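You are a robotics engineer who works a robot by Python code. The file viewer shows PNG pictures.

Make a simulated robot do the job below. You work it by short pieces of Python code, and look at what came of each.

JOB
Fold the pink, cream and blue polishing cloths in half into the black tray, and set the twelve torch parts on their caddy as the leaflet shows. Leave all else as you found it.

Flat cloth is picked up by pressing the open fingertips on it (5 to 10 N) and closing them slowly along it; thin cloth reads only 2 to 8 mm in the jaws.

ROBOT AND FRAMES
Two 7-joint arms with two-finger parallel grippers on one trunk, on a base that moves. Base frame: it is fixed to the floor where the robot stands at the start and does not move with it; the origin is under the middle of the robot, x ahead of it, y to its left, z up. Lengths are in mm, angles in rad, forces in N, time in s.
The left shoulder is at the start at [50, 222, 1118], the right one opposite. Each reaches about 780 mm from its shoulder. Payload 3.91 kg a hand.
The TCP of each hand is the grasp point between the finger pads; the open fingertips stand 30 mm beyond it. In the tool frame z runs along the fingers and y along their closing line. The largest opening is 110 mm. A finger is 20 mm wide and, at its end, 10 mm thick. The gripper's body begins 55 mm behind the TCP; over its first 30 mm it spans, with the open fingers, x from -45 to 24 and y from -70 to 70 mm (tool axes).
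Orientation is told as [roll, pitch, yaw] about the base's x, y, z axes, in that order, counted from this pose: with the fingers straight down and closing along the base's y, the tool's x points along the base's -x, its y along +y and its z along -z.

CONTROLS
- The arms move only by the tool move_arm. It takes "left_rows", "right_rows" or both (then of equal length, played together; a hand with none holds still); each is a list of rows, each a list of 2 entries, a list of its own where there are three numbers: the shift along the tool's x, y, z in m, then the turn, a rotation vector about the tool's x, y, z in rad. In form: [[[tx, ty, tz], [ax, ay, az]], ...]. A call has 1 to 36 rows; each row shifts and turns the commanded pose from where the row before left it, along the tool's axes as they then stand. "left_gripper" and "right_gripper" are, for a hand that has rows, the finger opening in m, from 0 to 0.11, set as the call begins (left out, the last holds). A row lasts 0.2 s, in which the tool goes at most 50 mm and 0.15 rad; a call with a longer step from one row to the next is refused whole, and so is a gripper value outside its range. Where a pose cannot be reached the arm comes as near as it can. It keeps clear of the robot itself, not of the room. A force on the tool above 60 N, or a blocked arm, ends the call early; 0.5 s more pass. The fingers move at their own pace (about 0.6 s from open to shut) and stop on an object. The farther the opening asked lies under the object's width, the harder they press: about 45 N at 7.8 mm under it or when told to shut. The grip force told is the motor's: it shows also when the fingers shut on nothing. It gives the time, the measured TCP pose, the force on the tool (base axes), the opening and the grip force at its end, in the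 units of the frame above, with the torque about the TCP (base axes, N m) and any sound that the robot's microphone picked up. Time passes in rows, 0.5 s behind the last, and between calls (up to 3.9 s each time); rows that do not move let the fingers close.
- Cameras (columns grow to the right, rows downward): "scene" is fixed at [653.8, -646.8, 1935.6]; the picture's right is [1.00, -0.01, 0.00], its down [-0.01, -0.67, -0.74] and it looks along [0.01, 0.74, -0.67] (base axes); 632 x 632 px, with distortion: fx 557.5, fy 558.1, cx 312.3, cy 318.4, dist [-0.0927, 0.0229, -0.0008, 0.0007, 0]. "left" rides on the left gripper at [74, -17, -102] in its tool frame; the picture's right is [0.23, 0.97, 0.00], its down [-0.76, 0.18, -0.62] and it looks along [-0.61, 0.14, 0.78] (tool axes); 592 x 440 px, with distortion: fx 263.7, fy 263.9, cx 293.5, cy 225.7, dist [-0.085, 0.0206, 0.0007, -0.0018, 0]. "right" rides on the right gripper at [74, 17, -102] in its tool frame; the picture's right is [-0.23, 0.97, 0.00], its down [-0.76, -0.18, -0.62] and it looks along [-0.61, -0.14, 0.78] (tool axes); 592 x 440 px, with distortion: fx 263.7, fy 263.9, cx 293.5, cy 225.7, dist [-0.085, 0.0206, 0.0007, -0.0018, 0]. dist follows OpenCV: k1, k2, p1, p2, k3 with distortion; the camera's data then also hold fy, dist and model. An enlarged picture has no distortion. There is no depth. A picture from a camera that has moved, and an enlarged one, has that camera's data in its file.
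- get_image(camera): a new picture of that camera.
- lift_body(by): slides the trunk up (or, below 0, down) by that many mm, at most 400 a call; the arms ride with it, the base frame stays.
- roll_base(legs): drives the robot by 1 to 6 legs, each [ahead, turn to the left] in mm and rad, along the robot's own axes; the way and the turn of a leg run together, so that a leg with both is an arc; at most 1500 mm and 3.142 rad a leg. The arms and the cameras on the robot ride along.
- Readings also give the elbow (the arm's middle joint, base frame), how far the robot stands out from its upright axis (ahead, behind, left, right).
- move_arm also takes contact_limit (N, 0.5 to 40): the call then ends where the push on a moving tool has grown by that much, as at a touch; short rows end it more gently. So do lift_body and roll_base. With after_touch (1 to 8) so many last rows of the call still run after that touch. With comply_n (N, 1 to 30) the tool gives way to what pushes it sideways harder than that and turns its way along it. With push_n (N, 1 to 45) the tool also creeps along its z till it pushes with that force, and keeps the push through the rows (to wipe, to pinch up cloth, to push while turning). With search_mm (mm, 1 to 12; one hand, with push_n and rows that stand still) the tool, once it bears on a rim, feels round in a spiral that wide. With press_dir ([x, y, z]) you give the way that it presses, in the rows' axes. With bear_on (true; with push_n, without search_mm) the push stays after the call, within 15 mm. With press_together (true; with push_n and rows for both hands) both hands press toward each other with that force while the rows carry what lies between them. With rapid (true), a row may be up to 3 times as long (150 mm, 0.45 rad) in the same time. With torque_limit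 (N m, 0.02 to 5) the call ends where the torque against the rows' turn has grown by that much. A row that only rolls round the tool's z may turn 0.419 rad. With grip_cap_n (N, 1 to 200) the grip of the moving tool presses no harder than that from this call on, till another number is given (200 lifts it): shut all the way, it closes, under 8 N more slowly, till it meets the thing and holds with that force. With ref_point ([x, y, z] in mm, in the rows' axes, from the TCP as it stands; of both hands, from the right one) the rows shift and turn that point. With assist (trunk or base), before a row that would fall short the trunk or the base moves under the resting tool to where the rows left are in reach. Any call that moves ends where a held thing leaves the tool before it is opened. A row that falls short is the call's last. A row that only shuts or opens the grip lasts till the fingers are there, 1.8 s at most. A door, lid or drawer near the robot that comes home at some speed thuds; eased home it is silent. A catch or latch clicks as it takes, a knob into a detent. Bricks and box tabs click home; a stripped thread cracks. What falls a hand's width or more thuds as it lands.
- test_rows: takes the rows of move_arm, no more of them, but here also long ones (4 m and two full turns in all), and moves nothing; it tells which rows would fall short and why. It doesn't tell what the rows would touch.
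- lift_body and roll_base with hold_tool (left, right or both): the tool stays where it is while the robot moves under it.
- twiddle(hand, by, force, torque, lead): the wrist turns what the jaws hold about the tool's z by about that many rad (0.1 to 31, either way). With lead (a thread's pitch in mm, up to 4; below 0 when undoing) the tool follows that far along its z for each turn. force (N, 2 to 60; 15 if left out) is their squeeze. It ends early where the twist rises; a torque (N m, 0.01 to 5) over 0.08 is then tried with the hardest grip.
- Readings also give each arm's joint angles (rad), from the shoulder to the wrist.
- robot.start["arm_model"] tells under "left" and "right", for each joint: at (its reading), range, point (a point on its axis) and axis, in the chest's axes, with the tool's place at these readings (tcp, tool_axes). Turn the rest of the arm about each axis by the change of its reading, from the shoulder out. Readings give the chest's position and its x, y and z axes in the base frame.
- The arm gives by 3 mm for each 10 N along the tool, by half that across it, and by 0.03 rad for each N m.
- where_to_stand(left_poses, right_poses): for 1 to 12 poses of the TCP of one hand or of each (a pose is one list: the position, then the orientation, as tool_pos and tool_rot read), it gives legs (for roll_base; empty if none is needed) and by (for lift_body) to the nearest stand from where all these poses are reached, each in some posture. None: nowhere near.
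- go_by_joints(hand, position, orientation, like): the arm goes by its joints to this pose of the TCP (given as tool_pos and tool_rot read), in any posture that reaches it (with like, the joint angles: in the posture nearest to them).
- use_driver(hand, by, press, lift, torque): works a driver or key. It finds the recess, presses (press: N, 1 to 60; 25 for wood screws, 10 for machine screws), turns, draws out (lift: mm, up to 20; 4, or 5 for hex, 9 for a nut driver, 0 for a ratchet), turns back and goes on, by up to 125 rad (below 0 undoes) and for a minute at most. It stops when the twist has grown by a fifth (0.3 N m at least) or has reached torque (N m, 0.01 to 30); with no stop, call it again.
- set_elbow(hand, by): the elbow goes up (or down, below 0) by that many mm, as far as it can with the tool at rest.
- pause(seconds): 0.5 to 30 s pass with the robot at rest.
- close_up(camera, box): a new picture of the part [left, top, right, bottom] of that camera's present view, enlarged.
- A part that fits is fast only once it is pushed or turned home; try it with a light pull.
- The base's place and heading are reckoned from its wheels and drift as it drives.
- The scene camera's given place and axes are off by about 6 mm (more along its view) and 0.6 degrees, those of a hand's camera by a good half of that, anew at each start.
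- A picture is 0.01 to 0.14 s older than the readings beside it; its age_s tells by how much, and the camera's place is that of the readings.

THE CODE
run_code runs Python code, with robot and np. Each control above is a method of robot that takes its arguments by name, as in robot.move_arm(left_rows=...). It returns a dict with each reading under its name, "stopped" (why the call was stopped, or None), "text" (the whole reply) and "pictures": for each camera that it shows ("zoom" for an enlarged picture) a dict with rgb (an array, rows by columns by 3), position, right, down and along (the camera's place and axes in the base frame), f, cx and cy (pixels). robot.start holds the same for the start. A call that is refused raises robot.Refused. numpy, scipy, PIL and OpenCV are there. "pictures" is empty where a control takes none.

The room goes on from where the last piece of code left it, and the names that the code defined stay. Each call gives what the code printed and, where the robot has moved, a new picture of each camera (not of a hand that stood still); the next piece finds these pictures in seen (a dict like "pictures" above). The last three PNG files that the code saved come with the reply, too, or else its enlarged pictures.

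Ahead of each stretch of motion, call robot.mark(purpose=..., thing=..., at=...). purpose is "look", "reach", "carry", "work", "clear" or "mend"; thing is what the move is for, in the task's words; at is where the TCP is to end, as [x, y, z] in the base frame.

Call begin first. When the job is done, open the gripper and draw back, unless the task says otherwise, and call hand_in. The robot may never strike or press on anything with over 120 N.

Request:
begin()

```text
The code runs in /workdir/runs/start0.
time_s: 0.0
left_tool_pos: [287.6, 432.8, 1069.2]
left_tool_rot: [0.0, 0.0, 0.0]
left_wrist_force: [0.0, 0.0, 0.0]
left_wrist_torque: [0.0, 0.0, 0.0]
left_grip_width: 110.0
left_gripper_force: 0.1
left_joint angles: [0.597, 1.911, -0.304, 2.011, 1.965, -1.73, 0.321]
left_elbow: [13.0, 505.0, 1206.0]
right_tool_pos: [339.3, 35.5, 1086.6]
right_tool_rot: [-0.007, -0.002, 0.002]
right_wrist_force: [0.0, 0.0, 0.0]
right_wrist_torque: [0.0, 0.0, 0.0]
right_grip_width: 110.0
right_gripper_force: 0.2
right_joint angles: [1.977, 0.155, -1.47, 1.688, -1.152, 1.686, -1.567]
right_elbow: [322.0, -249.0, 1237.0]
trunk travel left (down, up): [-360.0, 122.0]
robot x, y, heading: [2.8, -0.9, -0.005]
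stands out: [400.0, 290.0, 570.0, 300.0]
chest position: [-0.0, -0.0, 1118.1]
chest axes: [[1.0, 0.0, 0.0], [0.0, 1.0, 0.0], [0.0, 0.0, 1.0]]
at 0 s; pictures: scene, right, left
```

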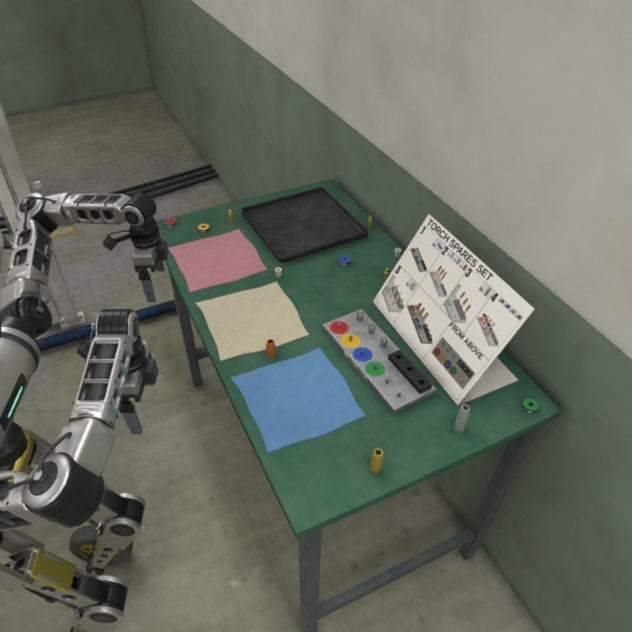

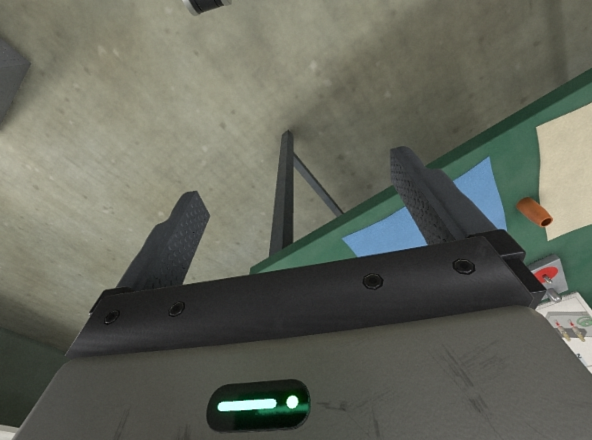

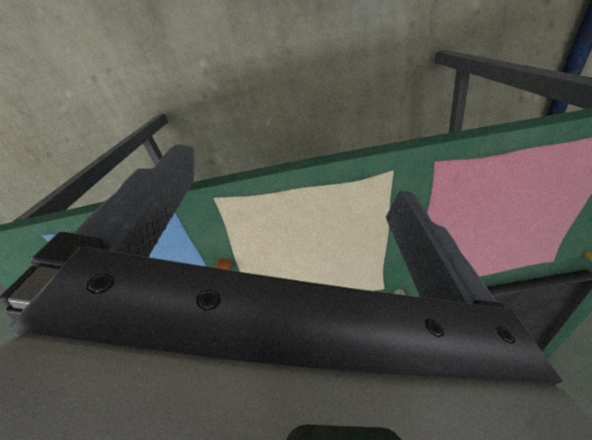

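```python
from PIL import Image
import cv2
print(robot.start.keys())
print(robot.start['arm_model'])
print({k:(v if k!='rgb' else v.shape) for k,v in robot.start['pictures']['scene'].items()})
def save(p,name):
    Image.fromarray(np.asarray(p['rgb']).astype(np.uint8)).save(name)
Z={}
for n,b in dict(leaf=[370,210,540,405],cad=[310,295,450,425],back=[150,170,410,300]).items():
    r=robot.close_up(camera='scene',box=b); Z[n]=r['pictures']['zoom']; save(Z[n],n+'.png')
    print({k:(v if k!='rgb' else v.shape) for k,v in Z[n].items()})
```

```text
dict_keys(['stopped', 'text', 'time_s', 'left_tool_pos', 'left_tool_rot', 'left_wrist_force', 'left_wrist_torque', 'left_grip_width', 'left_gripper_force', 'left_joint angles', 'left_elbow', 'right_tool_pos', 'right_tool_rot', 'right_wrist_force', 'right_wrist_torque', 'right_grip_width', 'right_gripper_force', 'right_joint angles', 'right_elbow', 'trunk travel left (down, up)', 'robot x, y, heading', 'stands out', 'chest position', 'chest axes', 'pictures', 'arm_model'])
{'left': {'at': [0.59725, 1.91079, -0.30316, 2.01114, 1.96507, -1.7291, 0.32114], 'range': [[-1.15192, 2.96706], [-0.40143, 2.56563], [-2.56563, 2.56563], [0.03491, 2.51327], [-2.86234, 2.86234], [-2.00713, 2.00713], [-3.00197, 3.00197]], 'point': [[50.0, 157.8, 0.0], [50.0, 222.2, 0.0], [33.3, 306.4, 24.6], [13.1, 504.8, 88.2], [104.2, 494.0, 110.3], [287.7, 432.9, 141.1], [287.7, 432.9, 86.1]], 'axis': [[0.0, -1.0, 0.0], [0.8269, 0.0, 0.5623], [0.1876, -0.9427, -0.2758], [0.2591, 0.3183, -0.9119], [-0.937, 0.3118, -0.1574], [-0.3158, -0.9488, 0.0003], [0.0003, 0.0002, 1.0]], 'slides': [False, False, False, False, False, False, False], 'tcp': [287.6, 432.8, -48.9], 'tool_axes': [[-1.0, 0.0002, 0.0003], [0.0002, 1.0, -0.0002], [-0.0003, -0.0002, -1.0]]}, 'right':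 {'at': [1.97693, 0.15551, -1.46887, 1.68721, -1.15192, 1.68581, -1.56783], 'range': [[-1.15192, 2.96706], [-0.40143, 2.56563], [-2.56563, 2.56563], [0.03491, 2.51327], [-2.86234, 2.86234], [-2.00713, 2.00713], [-3.00197, 3.00197]], 'point': [[50.0, -157.8, 0.0], [50.0, -222.2, 0.0], [131.0, -236.1, 34.8], [322.1, -248.7, 119.2], [340.0, -157.9, 137.3], [339.1, 36.8, 158.4], [339.1, 36.4, 103.4]], 'axis': [[0.0, -1.0, 0.0], [0.395, 0.0, -0.9187], [0.9076, -0.155, 0.3903], [-0.4075, -0.1005, 0.9077], [-0.0046, 0.9941, 0.108], [-1.0, -0.0045, -0.0013], [0.0013, -0.0068, -1.0]], 'slides': [False, False, False, False, False, False, False], 'tcp': [339.3, 35.5, -31.6], 'tool_axes': [[-1.0, -0.0015, -0.0013], [-0.0015, 1.0, -0.0068], [0.0013, -0.0068, -1.0]]}}
{'position': array([ 653.8, -646.8, 1935.6]), 'right': array([ 0.9999, -0.0133,  0.    ]), 'down': array([-0.0089, -0.673 , -0.7396]), 'along': array([ 0.0098,  0.7395, -0.6731]), 'f': 557.5, 'cx': 312.3, 'cy': 318.4, 'fy': 558.1, 'dist': array([-0.0927,  0.0229, -0.0008,  0.0007,  0.    ]), 'model': 'radial', 'age_s': 0.036, 'rgb': (632, 632, 3)}
{'position': array([ 653.8, -646.8, 1935.6]), 'right': array([ 0.9999, -0.0133,  0.    ]), 'down': array([-0.0089, -0.673 , -0.7396]), 'along': array([ 0.0098,  0.7395, -0.6731]), 'f': 1777.7, 'cx': -145.6, 'cy': 351.0, 'age_s': 0.036, 'rgb': (632, 632, 3)}
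{'position': array([ 653.8, -646.8, 1935.6]), 'right': array([ 0.9999, -0.0133,  0.    ]), 'down': array([-0.0089, -0.673 , -0.7396]), 'along': array([ 0.0098,  0.7395, -0.6731]), 'f': 2495.0, 'cx': 10.3, 'cy': 128.0, 'age_s': 0.036, 'rgb': (632, 632, 3)}
{'position': array([ 653.8, -646.8, 1935.6]), 'right': array([ 0.9999, -0.0133,  0.    ]), 'down': array([-0.0089, -0.673 , -0.7396]), 'along': array([ 0.0098,  0.7395, -0.6731]), 'f': 1338.5, 'cx': 395.3, 'cy': 518.4, 'age_s': 0.036, 'rgb': (632, 632, 3)}
at 0 s; pictures: leaf.png, cad.png, back.png
```

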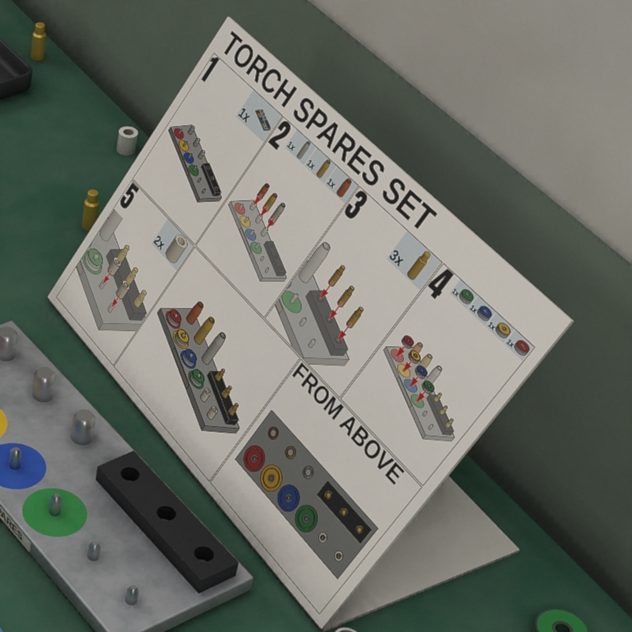

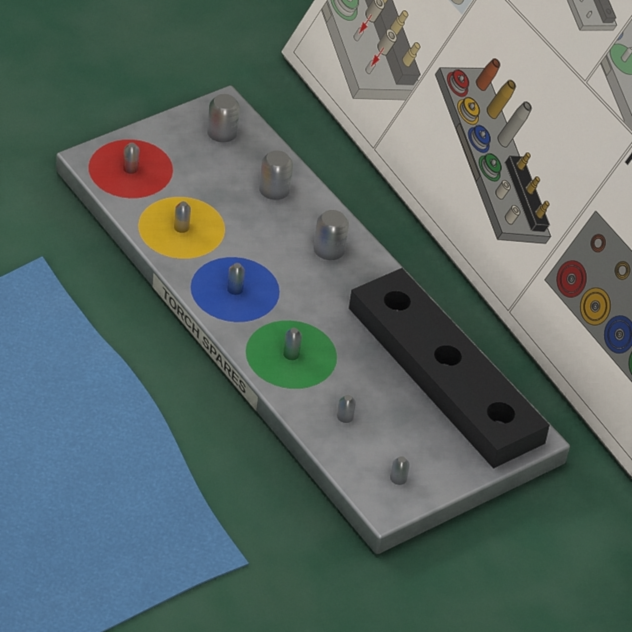

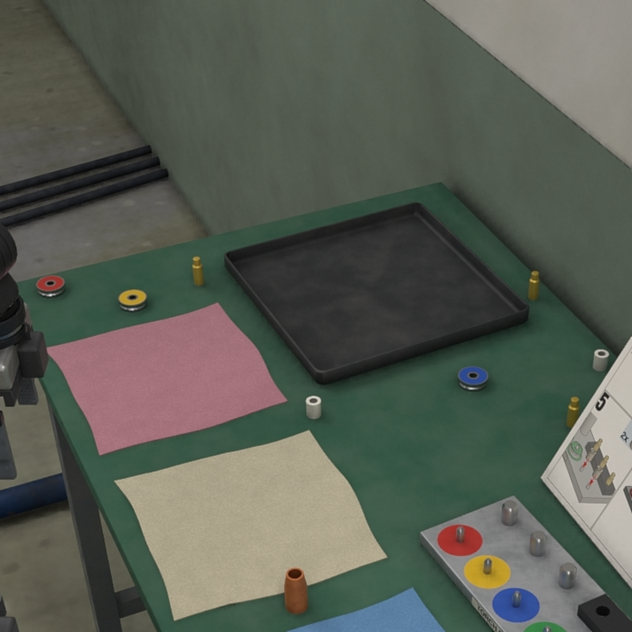

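```python
for n,b in dict(l1=[405,220,495,310],l2=[372,262,472,362],l3=[425,280,535,390]).items():
    r=robot.close_up(camera='scene',box=b); Z[n]=r['pictures']['zoom']; save(Z[n],n+'.png')
```

```text
at 0 s; pictures: l1.png, l2.png, l3.png
```

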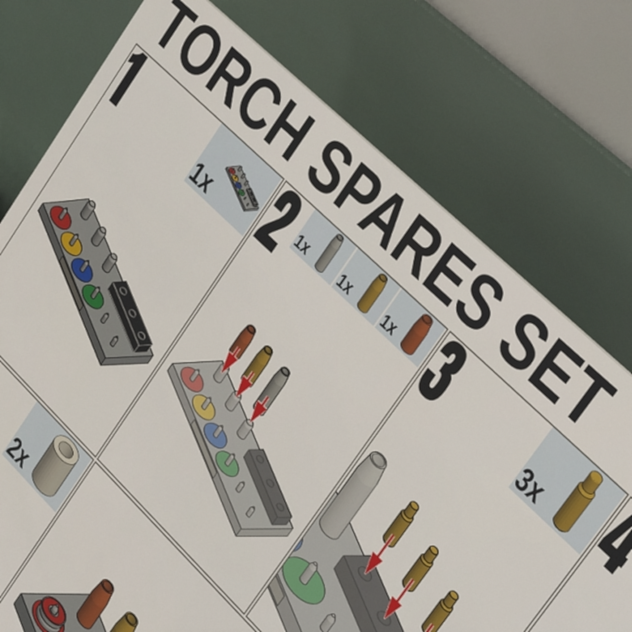

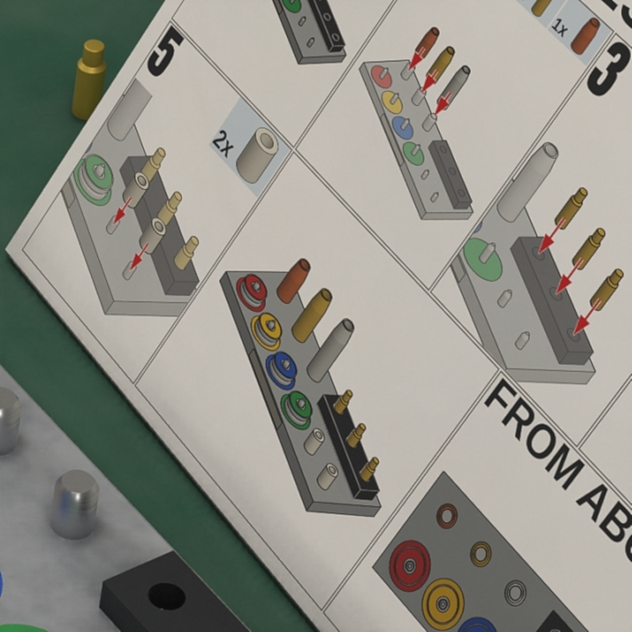

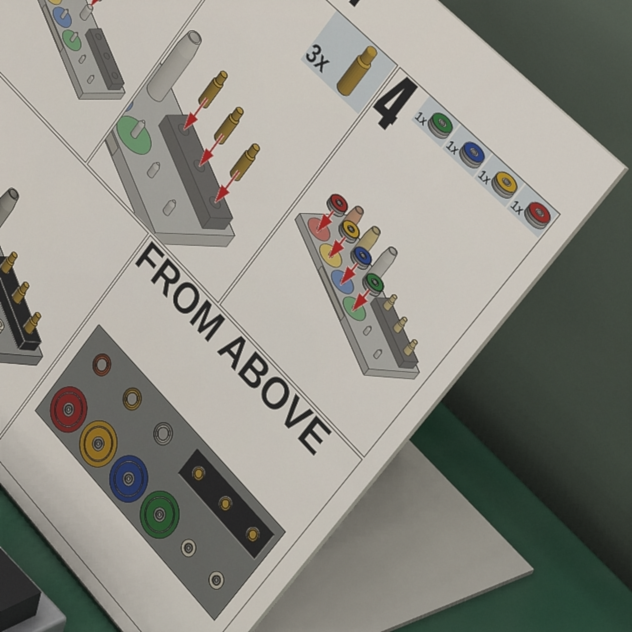

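```python
for n,b in dict(p1=[155,195,260,300],p2=[325,190,430,295],p3=[440,360,560,480]).items():
    r=robot.close_up(camera='scene',box=b); Z[n]=r['pictures']['zoom']; save(Z[n],n+'.png')
```

```text
at 0 s; pictures: p1.png, p2.png, p3.png
```

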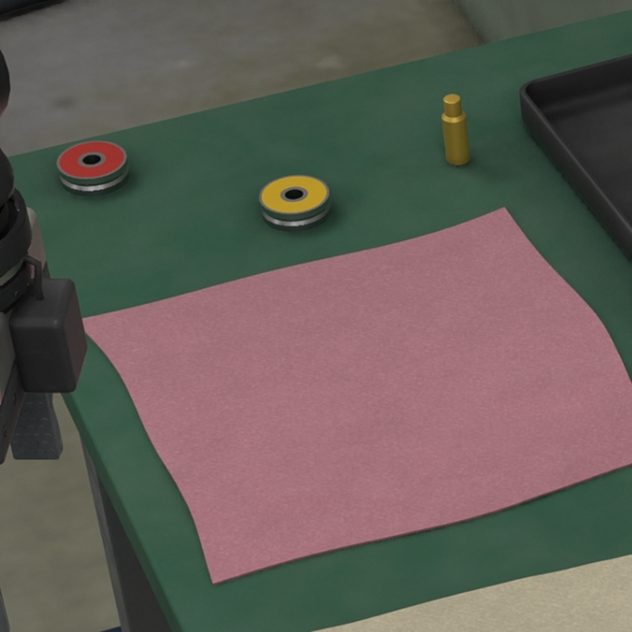

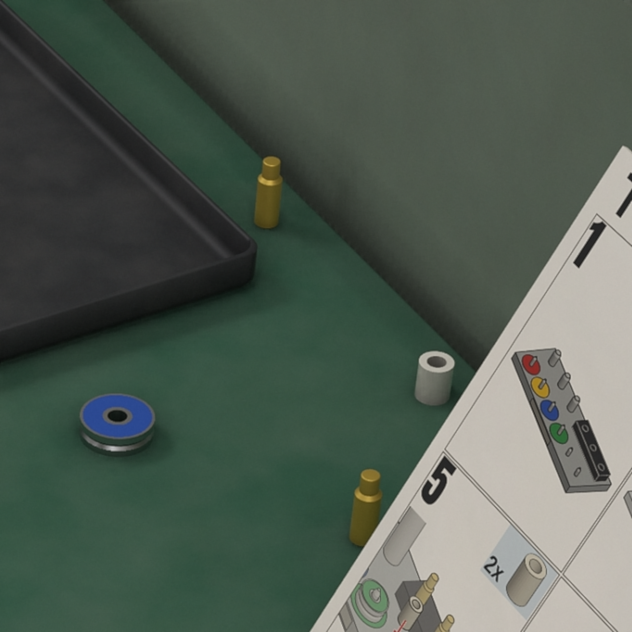

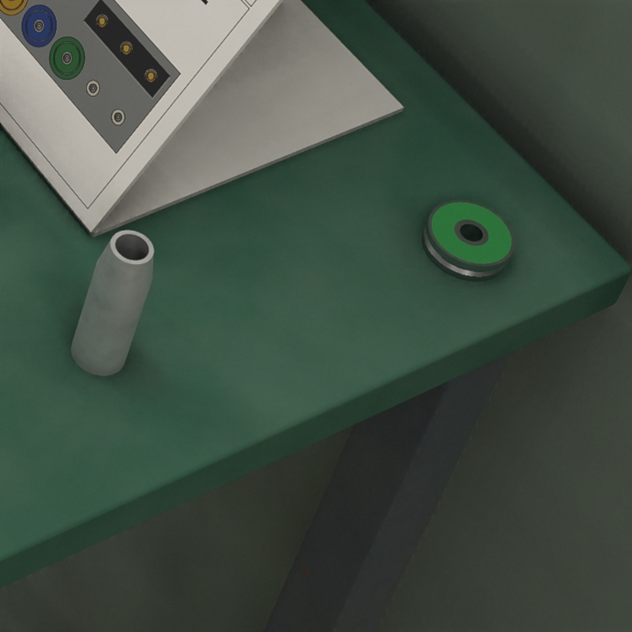

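```python
for n,b in dict(p4=[225,255,330,360],p5=[330,400,435,505],p6=[160,220,390,460]).items():
    r=robot.close_up(camera='scene',box=b); Z[n]=r['pictures']['zoom']; save(Z[n],n+'.png')
```

```text
at 0 s; pictures: p4.png, p5.png, p6.png
```

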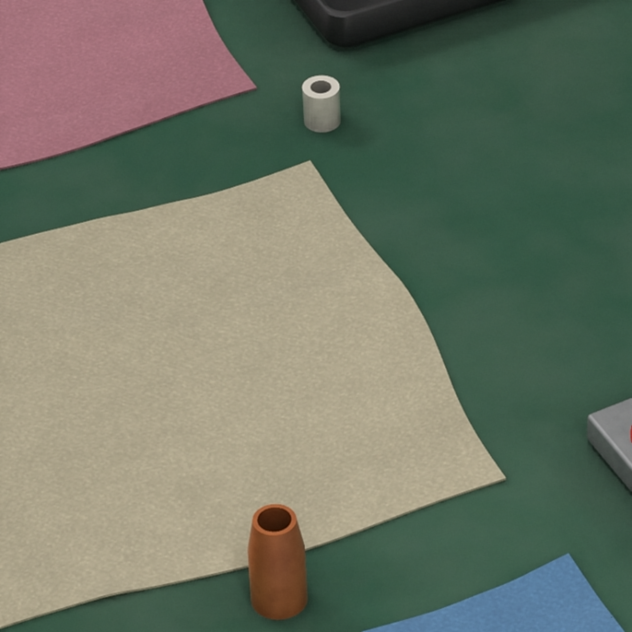

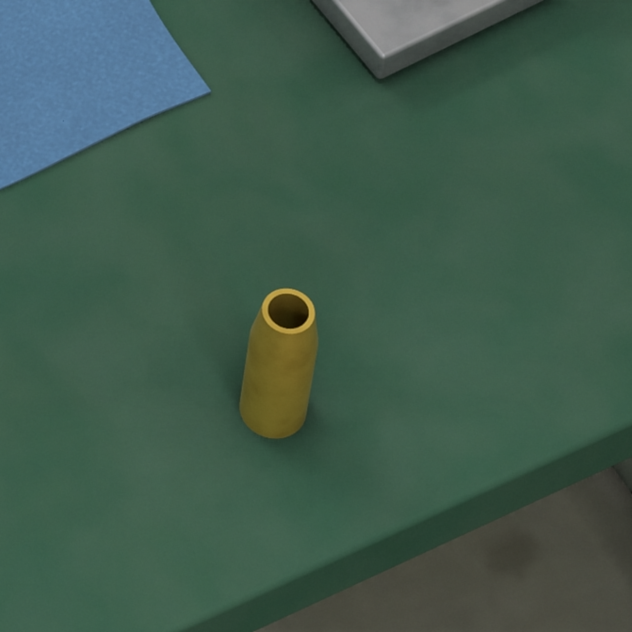

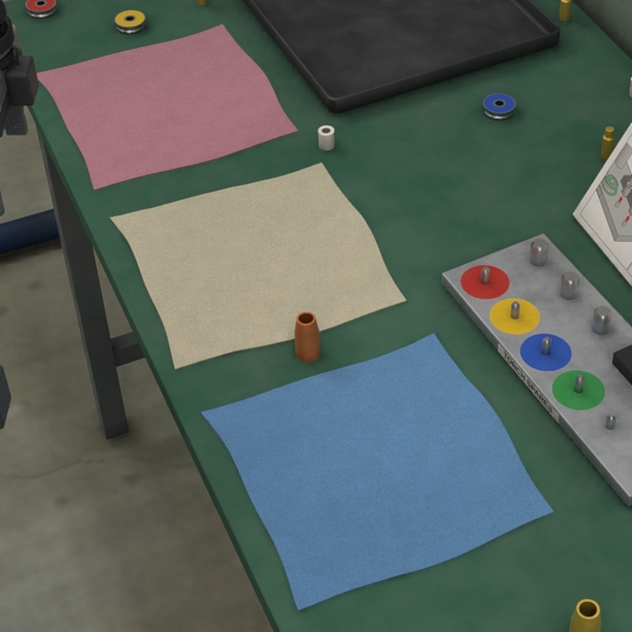

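```python
from scipy.spatial.transform import Rotation as Rot
from scipy.optimize import least_squares
np.set_printoptions(precision=2,suppress=True,linewidth=160)
def camR(p):
    M=np.array([p['right'],p['down'],p['along']],float).T
    U,_,Vt=np.linalg.svd(M); return U@Vt
def ray(p,uv):
    uv=np.asarray(uv,float)
    K=np.array([[p['f'],0,p['cx']],[0,p.get('fy',p['f']),p['cy']],[0,0,1]])
    d=np.asarray(p.get('dist',np.zeros(5)),float)
    xy=cv2.undistortPointsIter(uv.reshape(1,1,2),K,d,None,None,(3,50,1e-9)).ravel()
    v=camR(p)@np.array([xy[0],xy[1],1]); return np.asarray(p['position'],float),v/np.linalg.norm(v)
def onz(p,uv,z):
    o,v=ray(p,uv); return o+v*(z-o[2])/v[2]
def proj(p,X):
    X=np.atleast_2d(np.asarray(X,float))
    K=np.array([[p['f'],0,p['cx']],[0,p.get('fy',p['f']),p['cy']],[0,0,1]])
    d=np.asarray(p.get('dist',np.zeros(5)),float)
    Xc=(X-p['position'])@camR(p)
    uv,_=cv2.projectPoints(Xc.reshape(-1,1,3),np.zeros(3),np.zeros(3),K,d)
    return uv.reshape(-1,2).squeeze()
def tri(obs):
    A=np.zeros((3,3));b=np.zeros(3);rs=[ray(p,uv) for p,uv in obs]
    for o,v in rs:
        M=np.eye(3)-np.outer(v,v);A+=M;b+=M@o
    X=np.linalg.solve(A,b)
    return X,[round(float(np.linalg.norm(np.cross(X-o,v))),2) for o,v in rs]
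S0=robot.start['pictures']
for n,c,b in [('h1','left',[190,120,450,310]),('h2','left',[400,100,592,300]),('h3','right',[430,90,592,330])]:
    r=robot.close_up(camera=c,box=b); Z[n]=r['pictures']['zoom']; save(Z[n],n+'.png');print(Z[n]['rgb'].shape)
print(tri([(S0['left'],(215,197)),(Z['p6'],(175,368)),(S0['right'],(536,126))]))
print(tri([(S0['left'],(393,171)),(Z['p6'],(110,217))]))
print(tri([(S0['left'],(434,161)),(Z['p6'],(94,188))]))
print(tri([(S0['right'],(490,156)),(Z['p6'],(201,412))]))
print(tri([(S0['right'],(342,238)),(Z['p6'],(298,609))]))
```

```text
(444, 592, 3)
(444, 592, 3)
(444, 592, 3)
(array([429.12, 350.87, 862.79]), [3.02, 14.16, 15.7])
(array([329.73, 569.69, 887.2 ]), [6.25, 6.25])
(array([305.4 , 612.36, 891.1 ]), [8.42, 8.42])
(array([457.85, 282.34, 877.08]), [11.44, 11.44])
(array([559.77,  68.45, 871.34]), [6.6, 6.6])
at 0 s; pictures: h1.png, h2.png, h3.png
```

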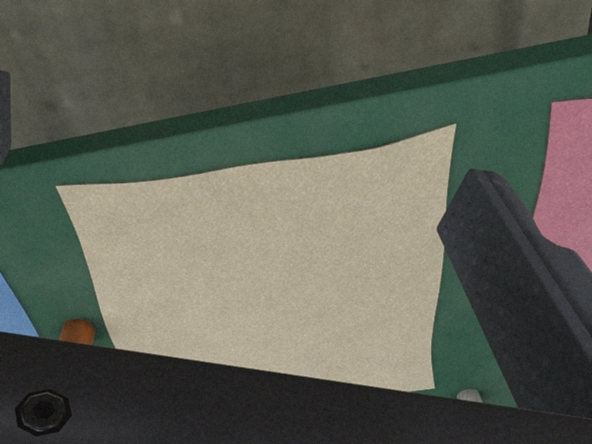

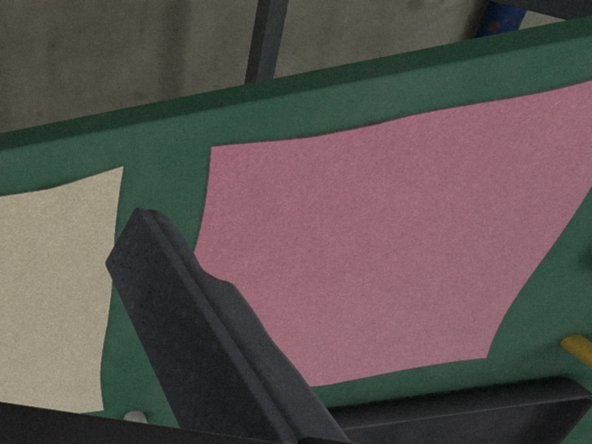

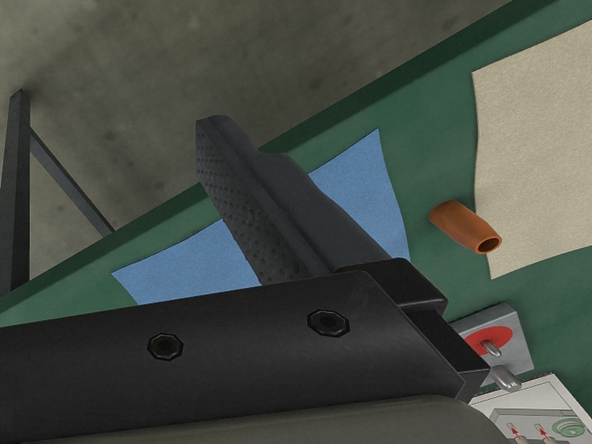

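```python
def corr(p,e,tool=None):
    # e: 3 shift (camera axes), 3 rot (camera axes)
    q=dict(p);R=camR(p);q['position']=np.asarray(p['position'],float)+R@e[:3]
    R2=R@Rot.from_rotvec(e[3:6]).as_matrix();q['right'],q['down'],q['along']=R2.T;return q
pts={
'cr_nr':[('s',Z['p6'],(175,368)),('l',Z['h1'],(56,186)),('r',Z['h3'],(472,72))],
'cr_nl':[('s',Z['p6'],(110,217)),('l',Z['h1'],(456,124))],
'cr_fl':[('s',Z['p4'],(311,161)),('l',Z['h1'],(434,388))],
'cr_fr':[('s',Z['p4'],(506,479)),('r',Z['h3'],(492,280))],
'pk_nr':[('s',Z['p1'],(213,583)),('l',Z['h2'],(211,147))],
'pk_fl':[('s',Z['p1'],(506,208)),('l',Z['h2'],(487,358))],
'bl_nl':[('s',Z['p6'],(201,412)),('r',Z['h3'],(378,128)),],
'bl_nr':[('s',Z['p6'],(298,609)),('r',Z['h3'],(111,273)),('l',S0['left'],(42,235))],
}
names=list(pts)
def res(x):
    E={'s':x[0:6],'l':x[6:12],'r':x[12:18]};z=x[18];out=[]
    for i,n in enumerate(names):
        X=np.r_[x[19+2*i:21+2*i],z]
        for c,p,uv in pts[n]:
            out+=list((proj(corr(p,E[c]),X)-uv)/(1.5))
    out+=list(E['s'][:3]/[4,4,7])+list(E['s'][3:]/0.007)
    for c in 'lr': out+=list(E[c][:3]/2.2)+list(E[c][3:]/0.004)
    return np.array(out)
x0=np.r_[np.zeros(18),875,np.concatenate([onz(pts[n][0][1],pts[n][0][2],875)[:2] for n in names])]
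sol=least_squares(res,x0,x_scale='jac');x=sol.x
print(x[:18].reshape(3,6)*[1,1,1,57.3,57.3,57.3],x[18],np.sqrt(np.linalg.inv(sol.jac.T@sol.jac)[18,18]));print(sol.fun)
for i,n in enumerate(names):print(n,x[19+2*i:21+2*i])
ES=x[:6].copy();ZT=x[18]
```

```text
[[ 2.07  3.81 -1.19 -0.63  0.29 -0.43]
 [-0.92 -0.83  1.84  0.09 -0.07  0.02]
 [ 1.3   0.43 -3.17  0.06  0.25  0.13]] 852.1397709127461 2.6578881335997626
[ 0.41  0.7  -0.47 -0.06  0.82  0.05  0.05  0.16  0.06 -0.   -0.02  0.12  0.12  0.13 -0.    0.02  0.04  0.03 -0.01  0.09  0.07  0.05 -0.13 -0.39 -0.34 -0.16
 -0.04 -0.02 -0.    0.03  0.04 -0.22 -0.76 -0.01  0.93 -0.33  0.52  0.95 -0.17 -1.57  0.72 -1.08 -0.42 -0.38  0.84  0.39 -0.29  0.09  0.59  0.19 -1.44  0.26
  1.08  0.56]
cr_nr [435.93 348.45]
cr_nl [337.21 580.46]
cr_fl [571.77 677.07]
cr_fr [669.6  445.79]
pk_nr [312.22 628.52]
pk_fl [431.45 966.1 ]
bl_nl [466.9  291.26]
bl_nr [572.59  65.88]
at 0 s; pictures: none, as the robot has not moved
```

```python
ZT=851
def S(n,uv,h=0): return onz(corr(Z[n] if isinstance(n,str) else n,ES),uv,ZT+h)
sc=S0['scene']
T={'fr':S(sc,(298,533)),'br':S('p3',(631,270)),'bl':S('back',(441,183)),'fl_a':S('p1',(10,155)),'f_b':S('p6',(275,631)),'f_c':S('p1',(60,395))}
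for k in T:print(k,T[k])
d=T['f_c']-T['fr'];print('ang',np.degrees(np.arctan2(d[1],d[0]))-90, np.linalg.norm(T['br']-T['fr']),np.linalg.norm(T['br']-T['bl']))
P={'red':S('p1',(92,160),12),'yellow':S('p1',(294,195),12),'blue':S('p2',(117,416),12),'green':S('p3',(471,232),12),
'tipA':S('p1',(457,158)),'tipB':S('p2',(266,221)),'tipC':S('p2',(364,537)),'wA':S('p4',(322,121)),'wB':S('p2',(433,394)),
'cu':S('p4',(279,600)),'brass':S('p5',(273,411)),'grey':S('p3',(98,354)),
'tr_nl':S('back',(224,255),20),'tr_fl':S('back',(419,202),20),'tr_fr':S('back',(530,309),20),'tr_nr':S('back',(320,374),20),
'cad_nl':S('cad',(56,155),14),'cad_fl':S('cad',(233,85),14),'cad_fr':S('cad',(569,446),14),'cad_nr':S('cad',(379,539),14),
'leaf_l':S('leaf',(48,298)),'leaf_r':S('leaf',(326,628)),'leaf_br':S('leaf',(519,549)),
'pk_nl':S('p1',(83,318)),'pk_fr':S('p6',(297,131)),'bl_fl':S('p4',(569,553)),'bl_fr':S('p5',(211,92))}
for i,n in enumerate(names):P[n]=np.r_[x[19+2*i:21+2*i],ZT]
TH=np.arctan2(d[1],d[0])-np.pi/2
EX=np.array([np.cos(TH),np.sin(TH),0]);EY=np.array([-np.sin(TH),np.cos(TH),0]);O=T['fr'].copy();O[2]=0
def tb(X): X=np.asarray(X,float)-O;return np.array([X@EX,X@EY,X[2]])
def bt(a,b,z): return O+a*EX+b*EY+[0,0,z]
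for k in P:print(k,P[k],tb(P[k]))
def topview(p,z,a=(-100,750),b=(-60,1400),s=1.5,name='top.png'):
    A,B=np.meshgrid(np.arange(a[1],a[0],-s),np.arange(b[1],b[0],-s),indexing='ij')
    X=O+A[...,None]*EX+B[...,None]*EY+[0,0,z]
    uv=proj(p,X.reshape(-1,3)).reshape(A.shape+(2,)).astype(np.float32)
    im=cv2.remap(np.asarray(p['rgb']).astype(np.uint8),uv[...,0],uv[...,1],cv2.INTER_CUBIC)
    if name:Image.fromarray(im).save(name)
    return im
topview(corr(sc,ES),ZT);
```

```text
fr [ 642.51 -128.07  851.  ]
br [1290.5  175.1  851. ]
bl [ 763.23 1313.55  851.  ]
fl_a [ 133.28 1022.51  851.  ]
f_b [553.8   44.44 851.  ]
f_c [205.86 787.34 851.  ]
ang 25.500841396461624 715.401112243248 1254.6253904734697
red [187.87 998.76 863.  ] [  74.78 1212.78  863.  ]
yellow [310.52 962.42 863.  ] [ 169.83 1127.17  863.  ]
blue [785.48 778.69 863.  ] [519.43 756.87 863.  ]
green [1213.83  189.04  863.  ] [652.19  40.24 863.  ]
tipA [ 397.9  1019.81  851.  ] [ 273.42 1141.35  851.  ]
tipB [884.07 983.11 851.  ] [696.42 898.93 851.  ]
tipC [909.42 690.72 851.  ] [593.42 624.1  851.  ]
wA [576.24 711.37 851.  ] [301.59 786.19 851.  ]
wB [960.66 814.64 851.  ] [693.02 713.89 851.  ]
cu [568.29 370.82 851.  ] [147.8  482.24 851.  ]
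brass [814.5   21.04 851.  ] [219.43  60.53 851.  ]
grey [1022.9   127.65  851.  ] [453.43  67.03 851.  ]
tr_nl [ 433.06 1062.49  871.  ] [ 323.52 1164.74  871.  ]
tr_fl [ 724.63 1217.46  871.  ] [ 653.41 1179.08  871.  ]
tr_fr [873.12 922.56 871.  ] [660.47 848.98 871.  ]
tr_nr [583.08 771.07 871.  ] [333.46 837.12 871.  ]
cad_nl [707.21 473.37 865.  ] [317.33 514.99 865.  ]
cad_fl [822.42 538.24 865.  ] [449.25 523.94 865.  ]
cad_fr [985.81 238.56 865.  ] [467.7  183.11 865.  ]
cad_nr [872.55 174.81 865.  ] [338.02 174.33 865.  ]
leaf_l [859.34 584.69 851.  ] [502.57 549.96 851.  ]
leaf_r [1037.94  199.98  851.  ] [498.14 125.85 851.  ]
leaf_br [1209.67  278.82  851.  ] [687.08 123.07 851.  ]
pk_nl [205.64 858.19 851.  ] [  30.3  1078.25  851.  ]
pk_fr [539.61 739.03 851.  ] [280.43 826.93 851.  ]
bl_fl [697.64 399.43 851.  ] [276.86 452.37 851.  ]
bl_fr [803.32 169.25 851.  ] [273.15 199.12 851.  ]
cr_nr [435.93 348.45 851.  ] [ 18.7  519.03 851.  ]
cr_nl [337.21 580.46 851.  ] [ 29.48 770.94 851.  ]
cr_fl [571.77 677.07 851.  ] [282.79 757.15 851.  ]
cr_fr [669.6  445.79 851.  ] [271.51 506.29 851.  ]
pk_nr [312.22 628.52 851.  ] [ 27.62 825.07 851.  ]
pk_fl [431.45 966.1  851.  ] [ 280.57 1078.43  851.  ]
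bl_nl [466.9  291.26 851.  ] [ 22.03 454.07 851.  ]
bl_nr [572.59  65.88 851.  ] [ 20.39 205.15 851.  ]
at 0 s; pictures: top.png
```

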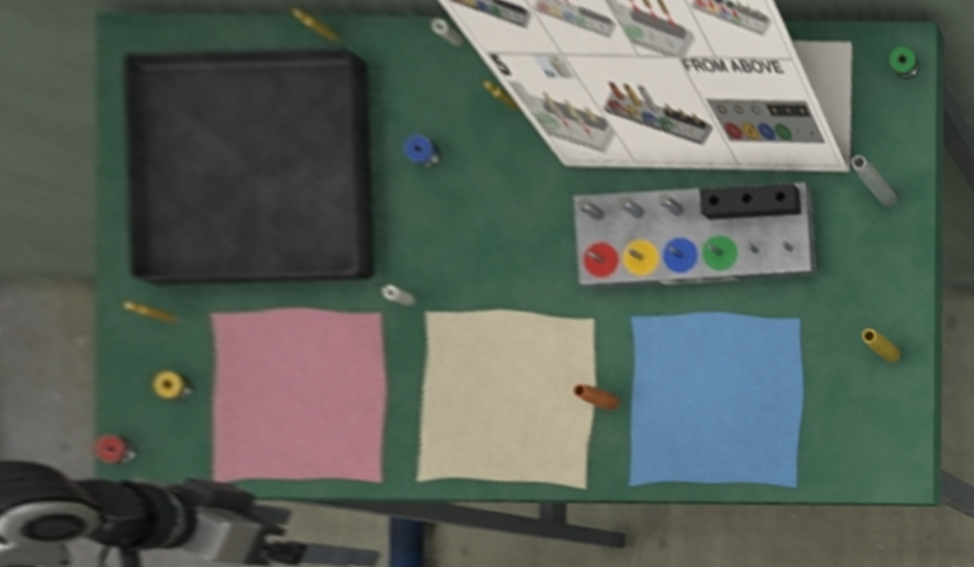

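```python
for n,b in dict(rb=[0,380,252,632],rb2=[0,170,260,430],leg=[280,380,580,632]).items():
    r=robot.close_up(camera='scene',box=b); Z[n]=r['pictures']['zoom']; save(Z[n],n+'.png')
scc=corr(sc,ES)
for uv in [(120,520),(105,605),(140,515),(125,600),(85,545)]:
    print(uv,[onz(scc,uv,z) for z in (0,100,200,300)])
for uv in [(197,385),(467,556)]:print(uv,tb(onz(scc,uv,0)))
print(tb([0,0,0]))
```

```text
(120, 520) [array([-30.75, 329.26,   0.  ]), array([  4.76, 278.6 , 100.  ]), array([ 40.27, 227.94, 200.  ]), array([ 75.78, 177.28, 300.  ])]
(105, 605) [array([-13.97,  20.3 ,   0.  ]), array([ 20.67, -14.38, 100.  ]), array([ 55.31, -49.06, 200.  ]), array([ 89.95, -83.74, 300.  ])]
(140, 515) [array([ 40.46, 350.61,   0.  ]), array([ 72.28, 298.85, 100.  ]), array([104.11, 247.09, 200.  ]), array([135.93, 195.32, 300.  ])]
(125, 600) [array([50.35, 38.28, -0.  ]), array([ 81.66,   2.67, 100.  ]), array([112.97, -32.94, 200.  ]), array([144.29, -68.55, 300.  ])]
(85, 545) [array([-137.23,  229.5 ,    0.  ]), array([-96.21, 184.  , 100.  ]), array([-55.2, 138.5, 200. ]), array([-14.18,  93.  , 300.  ])]
(197, 385) [  54.18 1209.29    0.  ]
(467, 556) [668.44  28.61   0.  ]
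[-524.78  392.2     0.  ]
at 0 s; pictures: rb.png, rb2.png, leg.png
```

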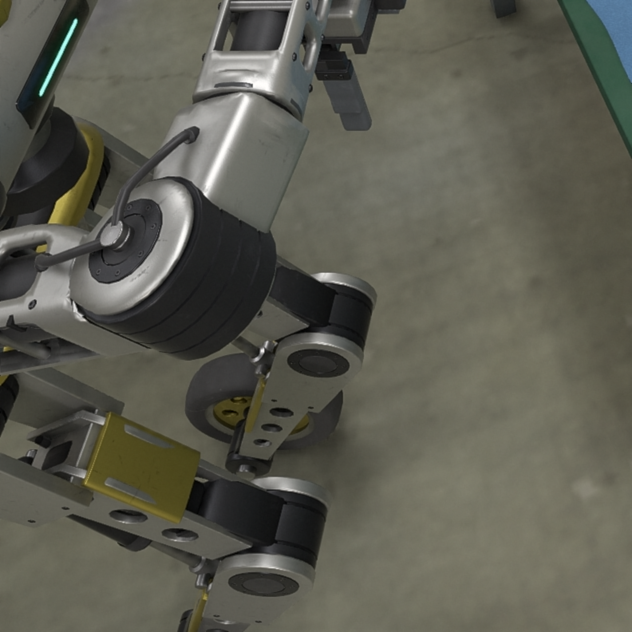

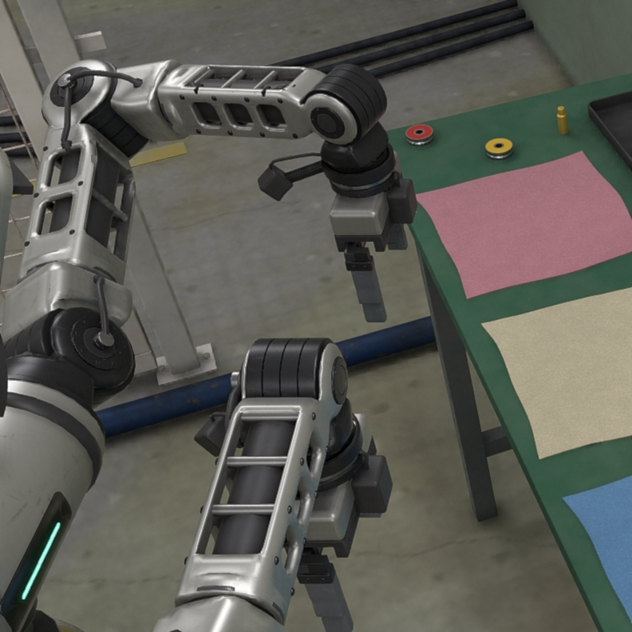

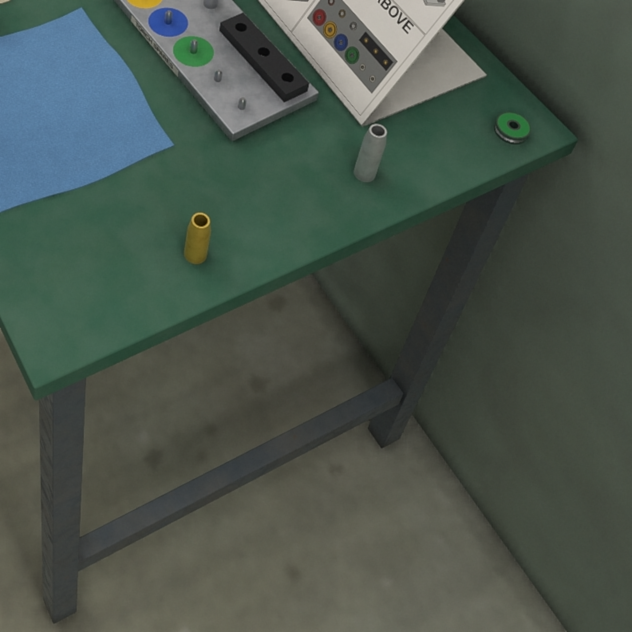

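```python
def ony(p,uv,y):
    o,v=ray(p,uv); return o+v*(y-o[1])/v[1]
rb=corr(Z['rb'],ES)
print('led',ony(rb,(75,20),0),ony(rb,(42,93),0))
print('waist',ony(rb,(85,170),0),ony(rb,(105,160),100))
print('knee L',[ony(rb,(375,310),y) for y in (100,150,200)])
print('knee R',[ony(rb,(326,520),y) for y in (-100,-150,-200)])
print('wheel L',[ony(rb,(262,410),y) for y in (150,200,250)])
print('chest',ony(corr(Z['rb2'],ES),(100,460),60))
AM=robot.start['arm_model']
def fk(h,q,full=False):
    m=AM[h];R=np.eye(3);t=np.zeros(3);pts=[];axs=[]
    for i in range(7):
        p=R@np.array(m['point'][i])+t;a=R@np.array(m['axis'][i]);a/=np.linalg.norm(a);pts.append(p);axs.append(a)
        Ri=Rot.from_rotvec(a*(q[i]-m['at'][i])).as_matrix();R=Ri@R;t=Ri@(t-p)+p
    tcp=R@np.array(m['tcp'])+t;A=R@np.array(m['tool_axes']).T
    return (tcp,A,np.array(pts),np.array(axs)) if full else (tcp,A)
R0=np.diag([-1.,1,-1])
def rpy2R(r): return Rot.from_euler('xyz',r).as_matrix()@R0
def R2rpy(R): return Rot.from_matrix(R@R0.T).as_euler('xyz')
print(rpy2R(robot.start['right_tool_rot']), fk('right',AM['right']['at'])[1])
print(fk('left',np.zeros(7),True)); print(fk('right',np.zeros(7),True))
def Rt(yaw=0,pitch=0,roll=0):
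    # table-frame orientation; pitch>0 leans the fingers away from the robot
    return Rot.from_euler('z',TH).as_matrix()@Rot.from_euler('y',-pitch).as_matrix()@Rot.from_euler('x',roll).as_matrix()@Rot.from_euler('z',yaw).as_matrix()@R0
def pose(X,R): return [float(v) for v in list(X)+list(R2rpy(R))]
r=robot.where_to_stand(left_poses=[pose(bt(155,1050,881),Rt(-1.57)),pose(bt(420,1110,890),Rt(-1.57))],right_poses=[pose(bt(155,850,881),Rt(1.57)),pose(bt(420,910,890),Rt(1.57))]);print(r['text'])
r=robot.where_to_stand(left_poses=[pose(bt(696,899,890),Rt(0,0.5))]);print(r['text'])
```

```text
led [ 136.1     0.   1158.14] [  77.16    0.   1066.67]
waist [ 73.46   0.   956.52] [  9.68 100.   823.57]
knee L [array([216.73, 100.  , 518.94]), array([187.47, 150.  , 424.67]), array([158.21, 200.  , 330.39])]
knee R [array([ 189.49, -100.  ,  436.29]), array([ 231.87, -150.  ,  572.34]), array([ 274.24, -200.  ,  708.39])]
wheel L [array([-21.93, 150.  , 149.36]), array([-64.27, 200.  ,  37.89]), array([-106.62,  250.  ,  -73.59])]
chest [ 149.4    60.   1164.84]
[[-1.   -0.    0.  ]
 [-0.    1.   -0.01]
 [-0.   -0.01 -1.  ]] [[-1.   -0.    0.  ]
 [-0.    1.   -0.01]
 [-0.   -0.01 -1.  ]]
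(array([  49.82,  222.15, -775.72]), array([[-1.,  0., -0.],
       [ 0.,  1.,  0.],
       [ 0.,  0., -1.]]), array([[  50.  ,  157.8 ,    0.  ],
       [  50.  ,  222.2 ,    0.  ],
       [  50.02,  222.15,  -89.3 ],
       [  69.95,  222.24, -297.67],
       [  49.9 ,  222.23, -389.87],
       [  49.87,  222.2 , -585.72],
       [  49.88,  222.22, -640.72]]), array([[ 0., -1.,  0.],
       [ 1.,  0., -0.],
       [ 0., -0.,  1.],
       [ 0., -1., -0.],
       [ 0., -0.,  1.],
       [-0., -1., -0.],
       [ 0., -0.,  1.]]))
(array([  50.01, -222.42, -775.56]), array([[-1.,  0., -0.],
       [ 0.,  1., -0.],
       [ 0., -0., -1.]]), array([[  50.  , -157.8 ,    0.  ],
       [  50.  , -222.2 ,    0.  ],
       [  49.97, -222.28,  -89.25],
       [  70.  , -222.3 , -297.57],
       [  49.93, -222.32, -389.71],
       [  49.97, -222.34, -585.56],
       [  49.99, -222.42, -640.56]]), array([[ 0., -1.,  0.],
       [-1.,  0.,  0.],
       [-0., -0., -1.],
       [ 0., -1.,  0.],
       [-0., -0., -1.],
       [-0., -1.,  0.],
       [-0., -0., -1.]]))
legs: [[0.0, 1.326], [618.5, 0.0], [0.0, -0.803]]
by: 0.0
legs: None
by: None
at 0 s; pictures: scene
```

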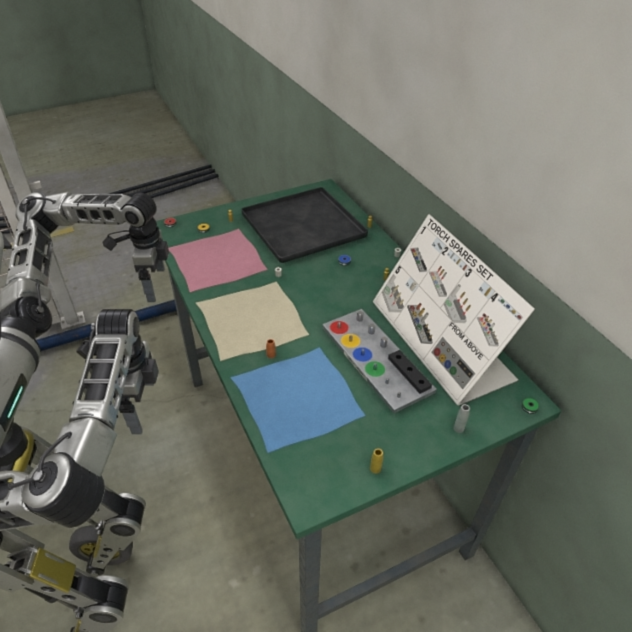

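```python
def legs_end(legs,start):
    x,y,h=start
    for d,t in legs:
        if abs(t)<1e-9: x+=d*np.cos(h);y+=d*np.sin(h)
        else: x+=d/t*(np.sin(h+t)-np.sin(h));y-=d/t*(np.cos(h+t)-np.cos(h))
        h+=t
    return x,y,h
st=robot.start['robot x, y, heading']
def Rd(az,pitch,spin=0):
    # fingers lean by pitch toward table-azimuth az; spin about the fingers
    return Rot.from_euler('z',TH+az).as_matrix()@Rot.from_euler('y',-pitch).as_matrix()@Rot.from_euler('z',spin).as_matrix()@R0
def wts(h,*ps):
    r=robot.where_to_stand(**{h+'_poses':list(ps)})
    if r['legs'] is None: return None
    x,y,hd=legs_end(r['legs'],st);return tb([x,y,0])[:2],round(np.degrees(hd-TH)),r['by']
import time;t0=time.time()
for nm,(a,b) in dict(tipB=(696,899),wB=(693,714),tipC=(593,624),green=(652,40),x=(620,700)).items():
    for h in('left','right'):
        for pit in (0,0.5,0.8):
            print(nm,h,pit,wts(h,pose(bt(a,b,890),Rd(0,pit))))
print(time.time()-t0)
for uv in [(40,345),(170,310),(65,325),(215,175),(130,190)]:print(uv,tb(onz(scc,uv,20)))
```

```text
tipB left 0 None
tipB left 0.5 None
tipB left 0.8 (array([-192.16,  730.4 ]), -56, -100.0)
tipB right 0 None
tipB right 0.5 None
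tipB right 0.8 (array([-194.35,  898.02]), 64, -100.0)
wB left 0 None
wB left 0.5 None
wB left 0.8 (array([-156.83,  629.81]), -86, -200.0)
wB right 0 None
wB right 0.5 None
wB right 0.8 (array([-192.16,  730.4 ]), 64, -100.0)
tipC left 0 (array([-156.83,  629.81]), -86, -200.0)
tipC left 0.5 (array([-189.48,  562.33]), -86, 0.0)
tipC left 0.8 (array([-189.48,  562.33]), -41, -100.0)
tipC right 0 None
tipC right 0.5 (array([-192.16,  730.4 ]), 64, 0.0)
tipC right 0.8 (array([-224.35,  662.51]), 64, 0.0)
green left 0 (array([ 125.18, -338.49]), -26, 0.0)
green left 0.5 (array([  57.49, -305.99]), -26, 0.0)
green left 0.8 (array([ -43.54, -341.52]), -26, 0.0)
green right 0 (array([ 225.1 , -303.71]), 64, 0.0)
green right 0.5 (array([ 225.1 , -303.71]), 64, 0.0)
green right 0.8 (array([  57.49, -305.99]), 64, 0.0)
x left 0 None
x left 0.5 (array([-156.83,  629.81]), -86, -200.0)
x left 0.8 (array([-189.48,  562.33]), -41, -100.0)
x right 0 None
x right 0.5 (array([-192.16,  730.4 ]), 64, 0.0)
x right 0.8 (array([-192.16,  730.4 ]), 64, 0.0)
14.517569065093994
(40, 345) [-569.67 1763.59   20.  ]
(170, 310) [  78.65 1733.99   20.  ]
(65, 325) [-435.64 1855.94   20.  ]
(215, 175) [ 745.18 2981.78   20.  ]
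(130, 190) [ 157.64 3042.76   20.  ]
at 0 s; pictures: scene
```

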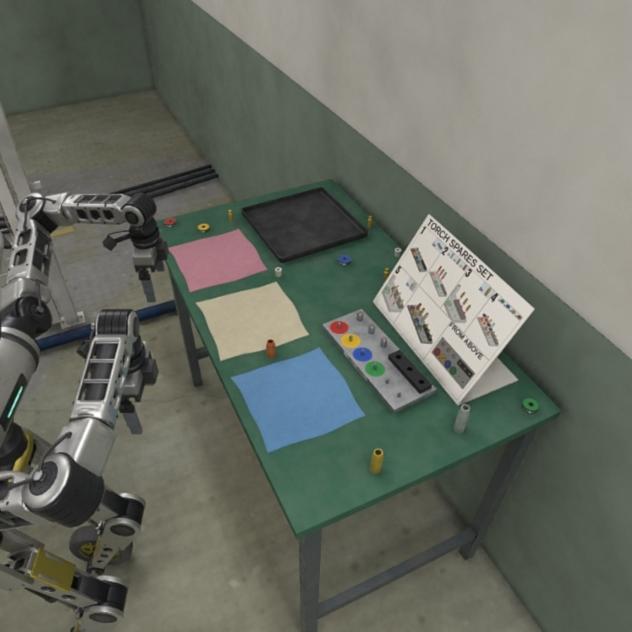

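```python
from scipy.spatial.transform import Slerp
LAST=robot.start
def cur(h): return np.array(LAST[h+'_tool_pos'],float),rpy2R(LAST[h+'_tool_rot'])
def rows_from(poses):
    out=[]
    for (p0,A),(p1,B) in zip(poses[:-1],poses[1:]):
        out.append([[float(v) for v in A.T@(np.asarray(p1)-p0)/1000],[float(v) for v in Rot.from_matrix(A.T@B).as_rotvec()]])
    return out
def Rz(a): return Rot.from_euler('z',a).as_matrix()
def to_now(stand,X,R):
    # pose planned for a stand (a,b,heading in table frame) -> same pose relative to the robot as it stands now
    c=bt(stand[0],stand[1],0);M=Rz(TH+stand[2]).T
    cn=np.array(LAST['chest position'],float);An=np.array(LAST['chest axes'],float).T
    Xr=M@(X-c);return np.r_[cn[:2],0]+An@Xr,An@M@R
def test(stand,h,wps):
    ps=[cur(h)]+[to_now(stand,X,R) if stand is not None else (X,R) for X,R in wps]
    r=robot.test_rows(**{h+'_rows':rows_from(ps)});return r['text']
def ftip(a,b,hh,R): return bt(a,b,ZT+hh)-30*R[:,2],R
SP={'left':-np.pi/2,'right':np.pi/2}
def clothwp(h,a,b):
    s=1 if h=='left' else -1;V=Rd(0,0,SP[h]);Tl=Rd(0,0.6,SP[h])
    return [ftip(a,b+s*97,100,V),ftip(a,b+s*97,0,V),ftip(a,b+s*97,200,V)]
def traywp(h):
    s=1 if h=='left' else -1;Tl=Rd(0,0.6,SP[h])
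    return [ftip(490,1007+s*97,150,Tl),ftip(480,1007+s*97,100,Tl),ftip(375,1007+s*97,15,Tl)]
for h in('left','right'):
    print(h,'pink',test((-185,790,0.22),h,clothwp(h,155,952)+traywp(h)+clothwp(h,150,638)+traywp(h)))
    print(h,'blue',test((-185,790,-0.6),h,clothwp(h,148,328)))
print(tb(onz(S0['right'],(25,75),0)),tb(onz(S0['right'],(25,75),300)))
```

```text
left pink left hand would fall short: row 7, 8, 9, 10 (row 7: the arm would meet the other arm; short by 226.0 mm and 0.314 rad; another posture of the arm reaches the last pose; with assist the robot looks for a place from which the rows are in reach)
left blue left hand would fall short: row 1, 2, 3 (row 1: joint 1, 2 at its end (1 is at the shoulder); short by 233.0 mm and 0.384 rad; no clear posture reaches the last pose from here; it does with the base 300.0 mm ahead and 0.0 to the left and the trunk moved by -150.0; it does with the tool turned by [-0.262, 0.052, 0.0] rad about the base axes; with assist the robot looks for a place from which the rows are in reach)
right pink right hand would fall short: row 4, 5, 6, 7, 8, 9, 10, 11, 12 (row 4: joint 6, 7 at its end (1 is at the shoulder); short by 280.0 mm and 0.524 rad; another posture of the arm reaches the last pose; with assist the robot looks for a place from which the rows are in reach)
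right blue right hand would fall short: row 1, 2, 3 (row 1: joint 7 at its end (1 is at the shoulder); short by 222.0 mm and 1.169 rad; another posture of the arm reaches the last pose; with assist the robot looks for a place from which the rows are in reach)
[-858.01 -651.97    0.  ] [-707.29 -404.94  300.  ]
at 0 s; pictures: scene
```

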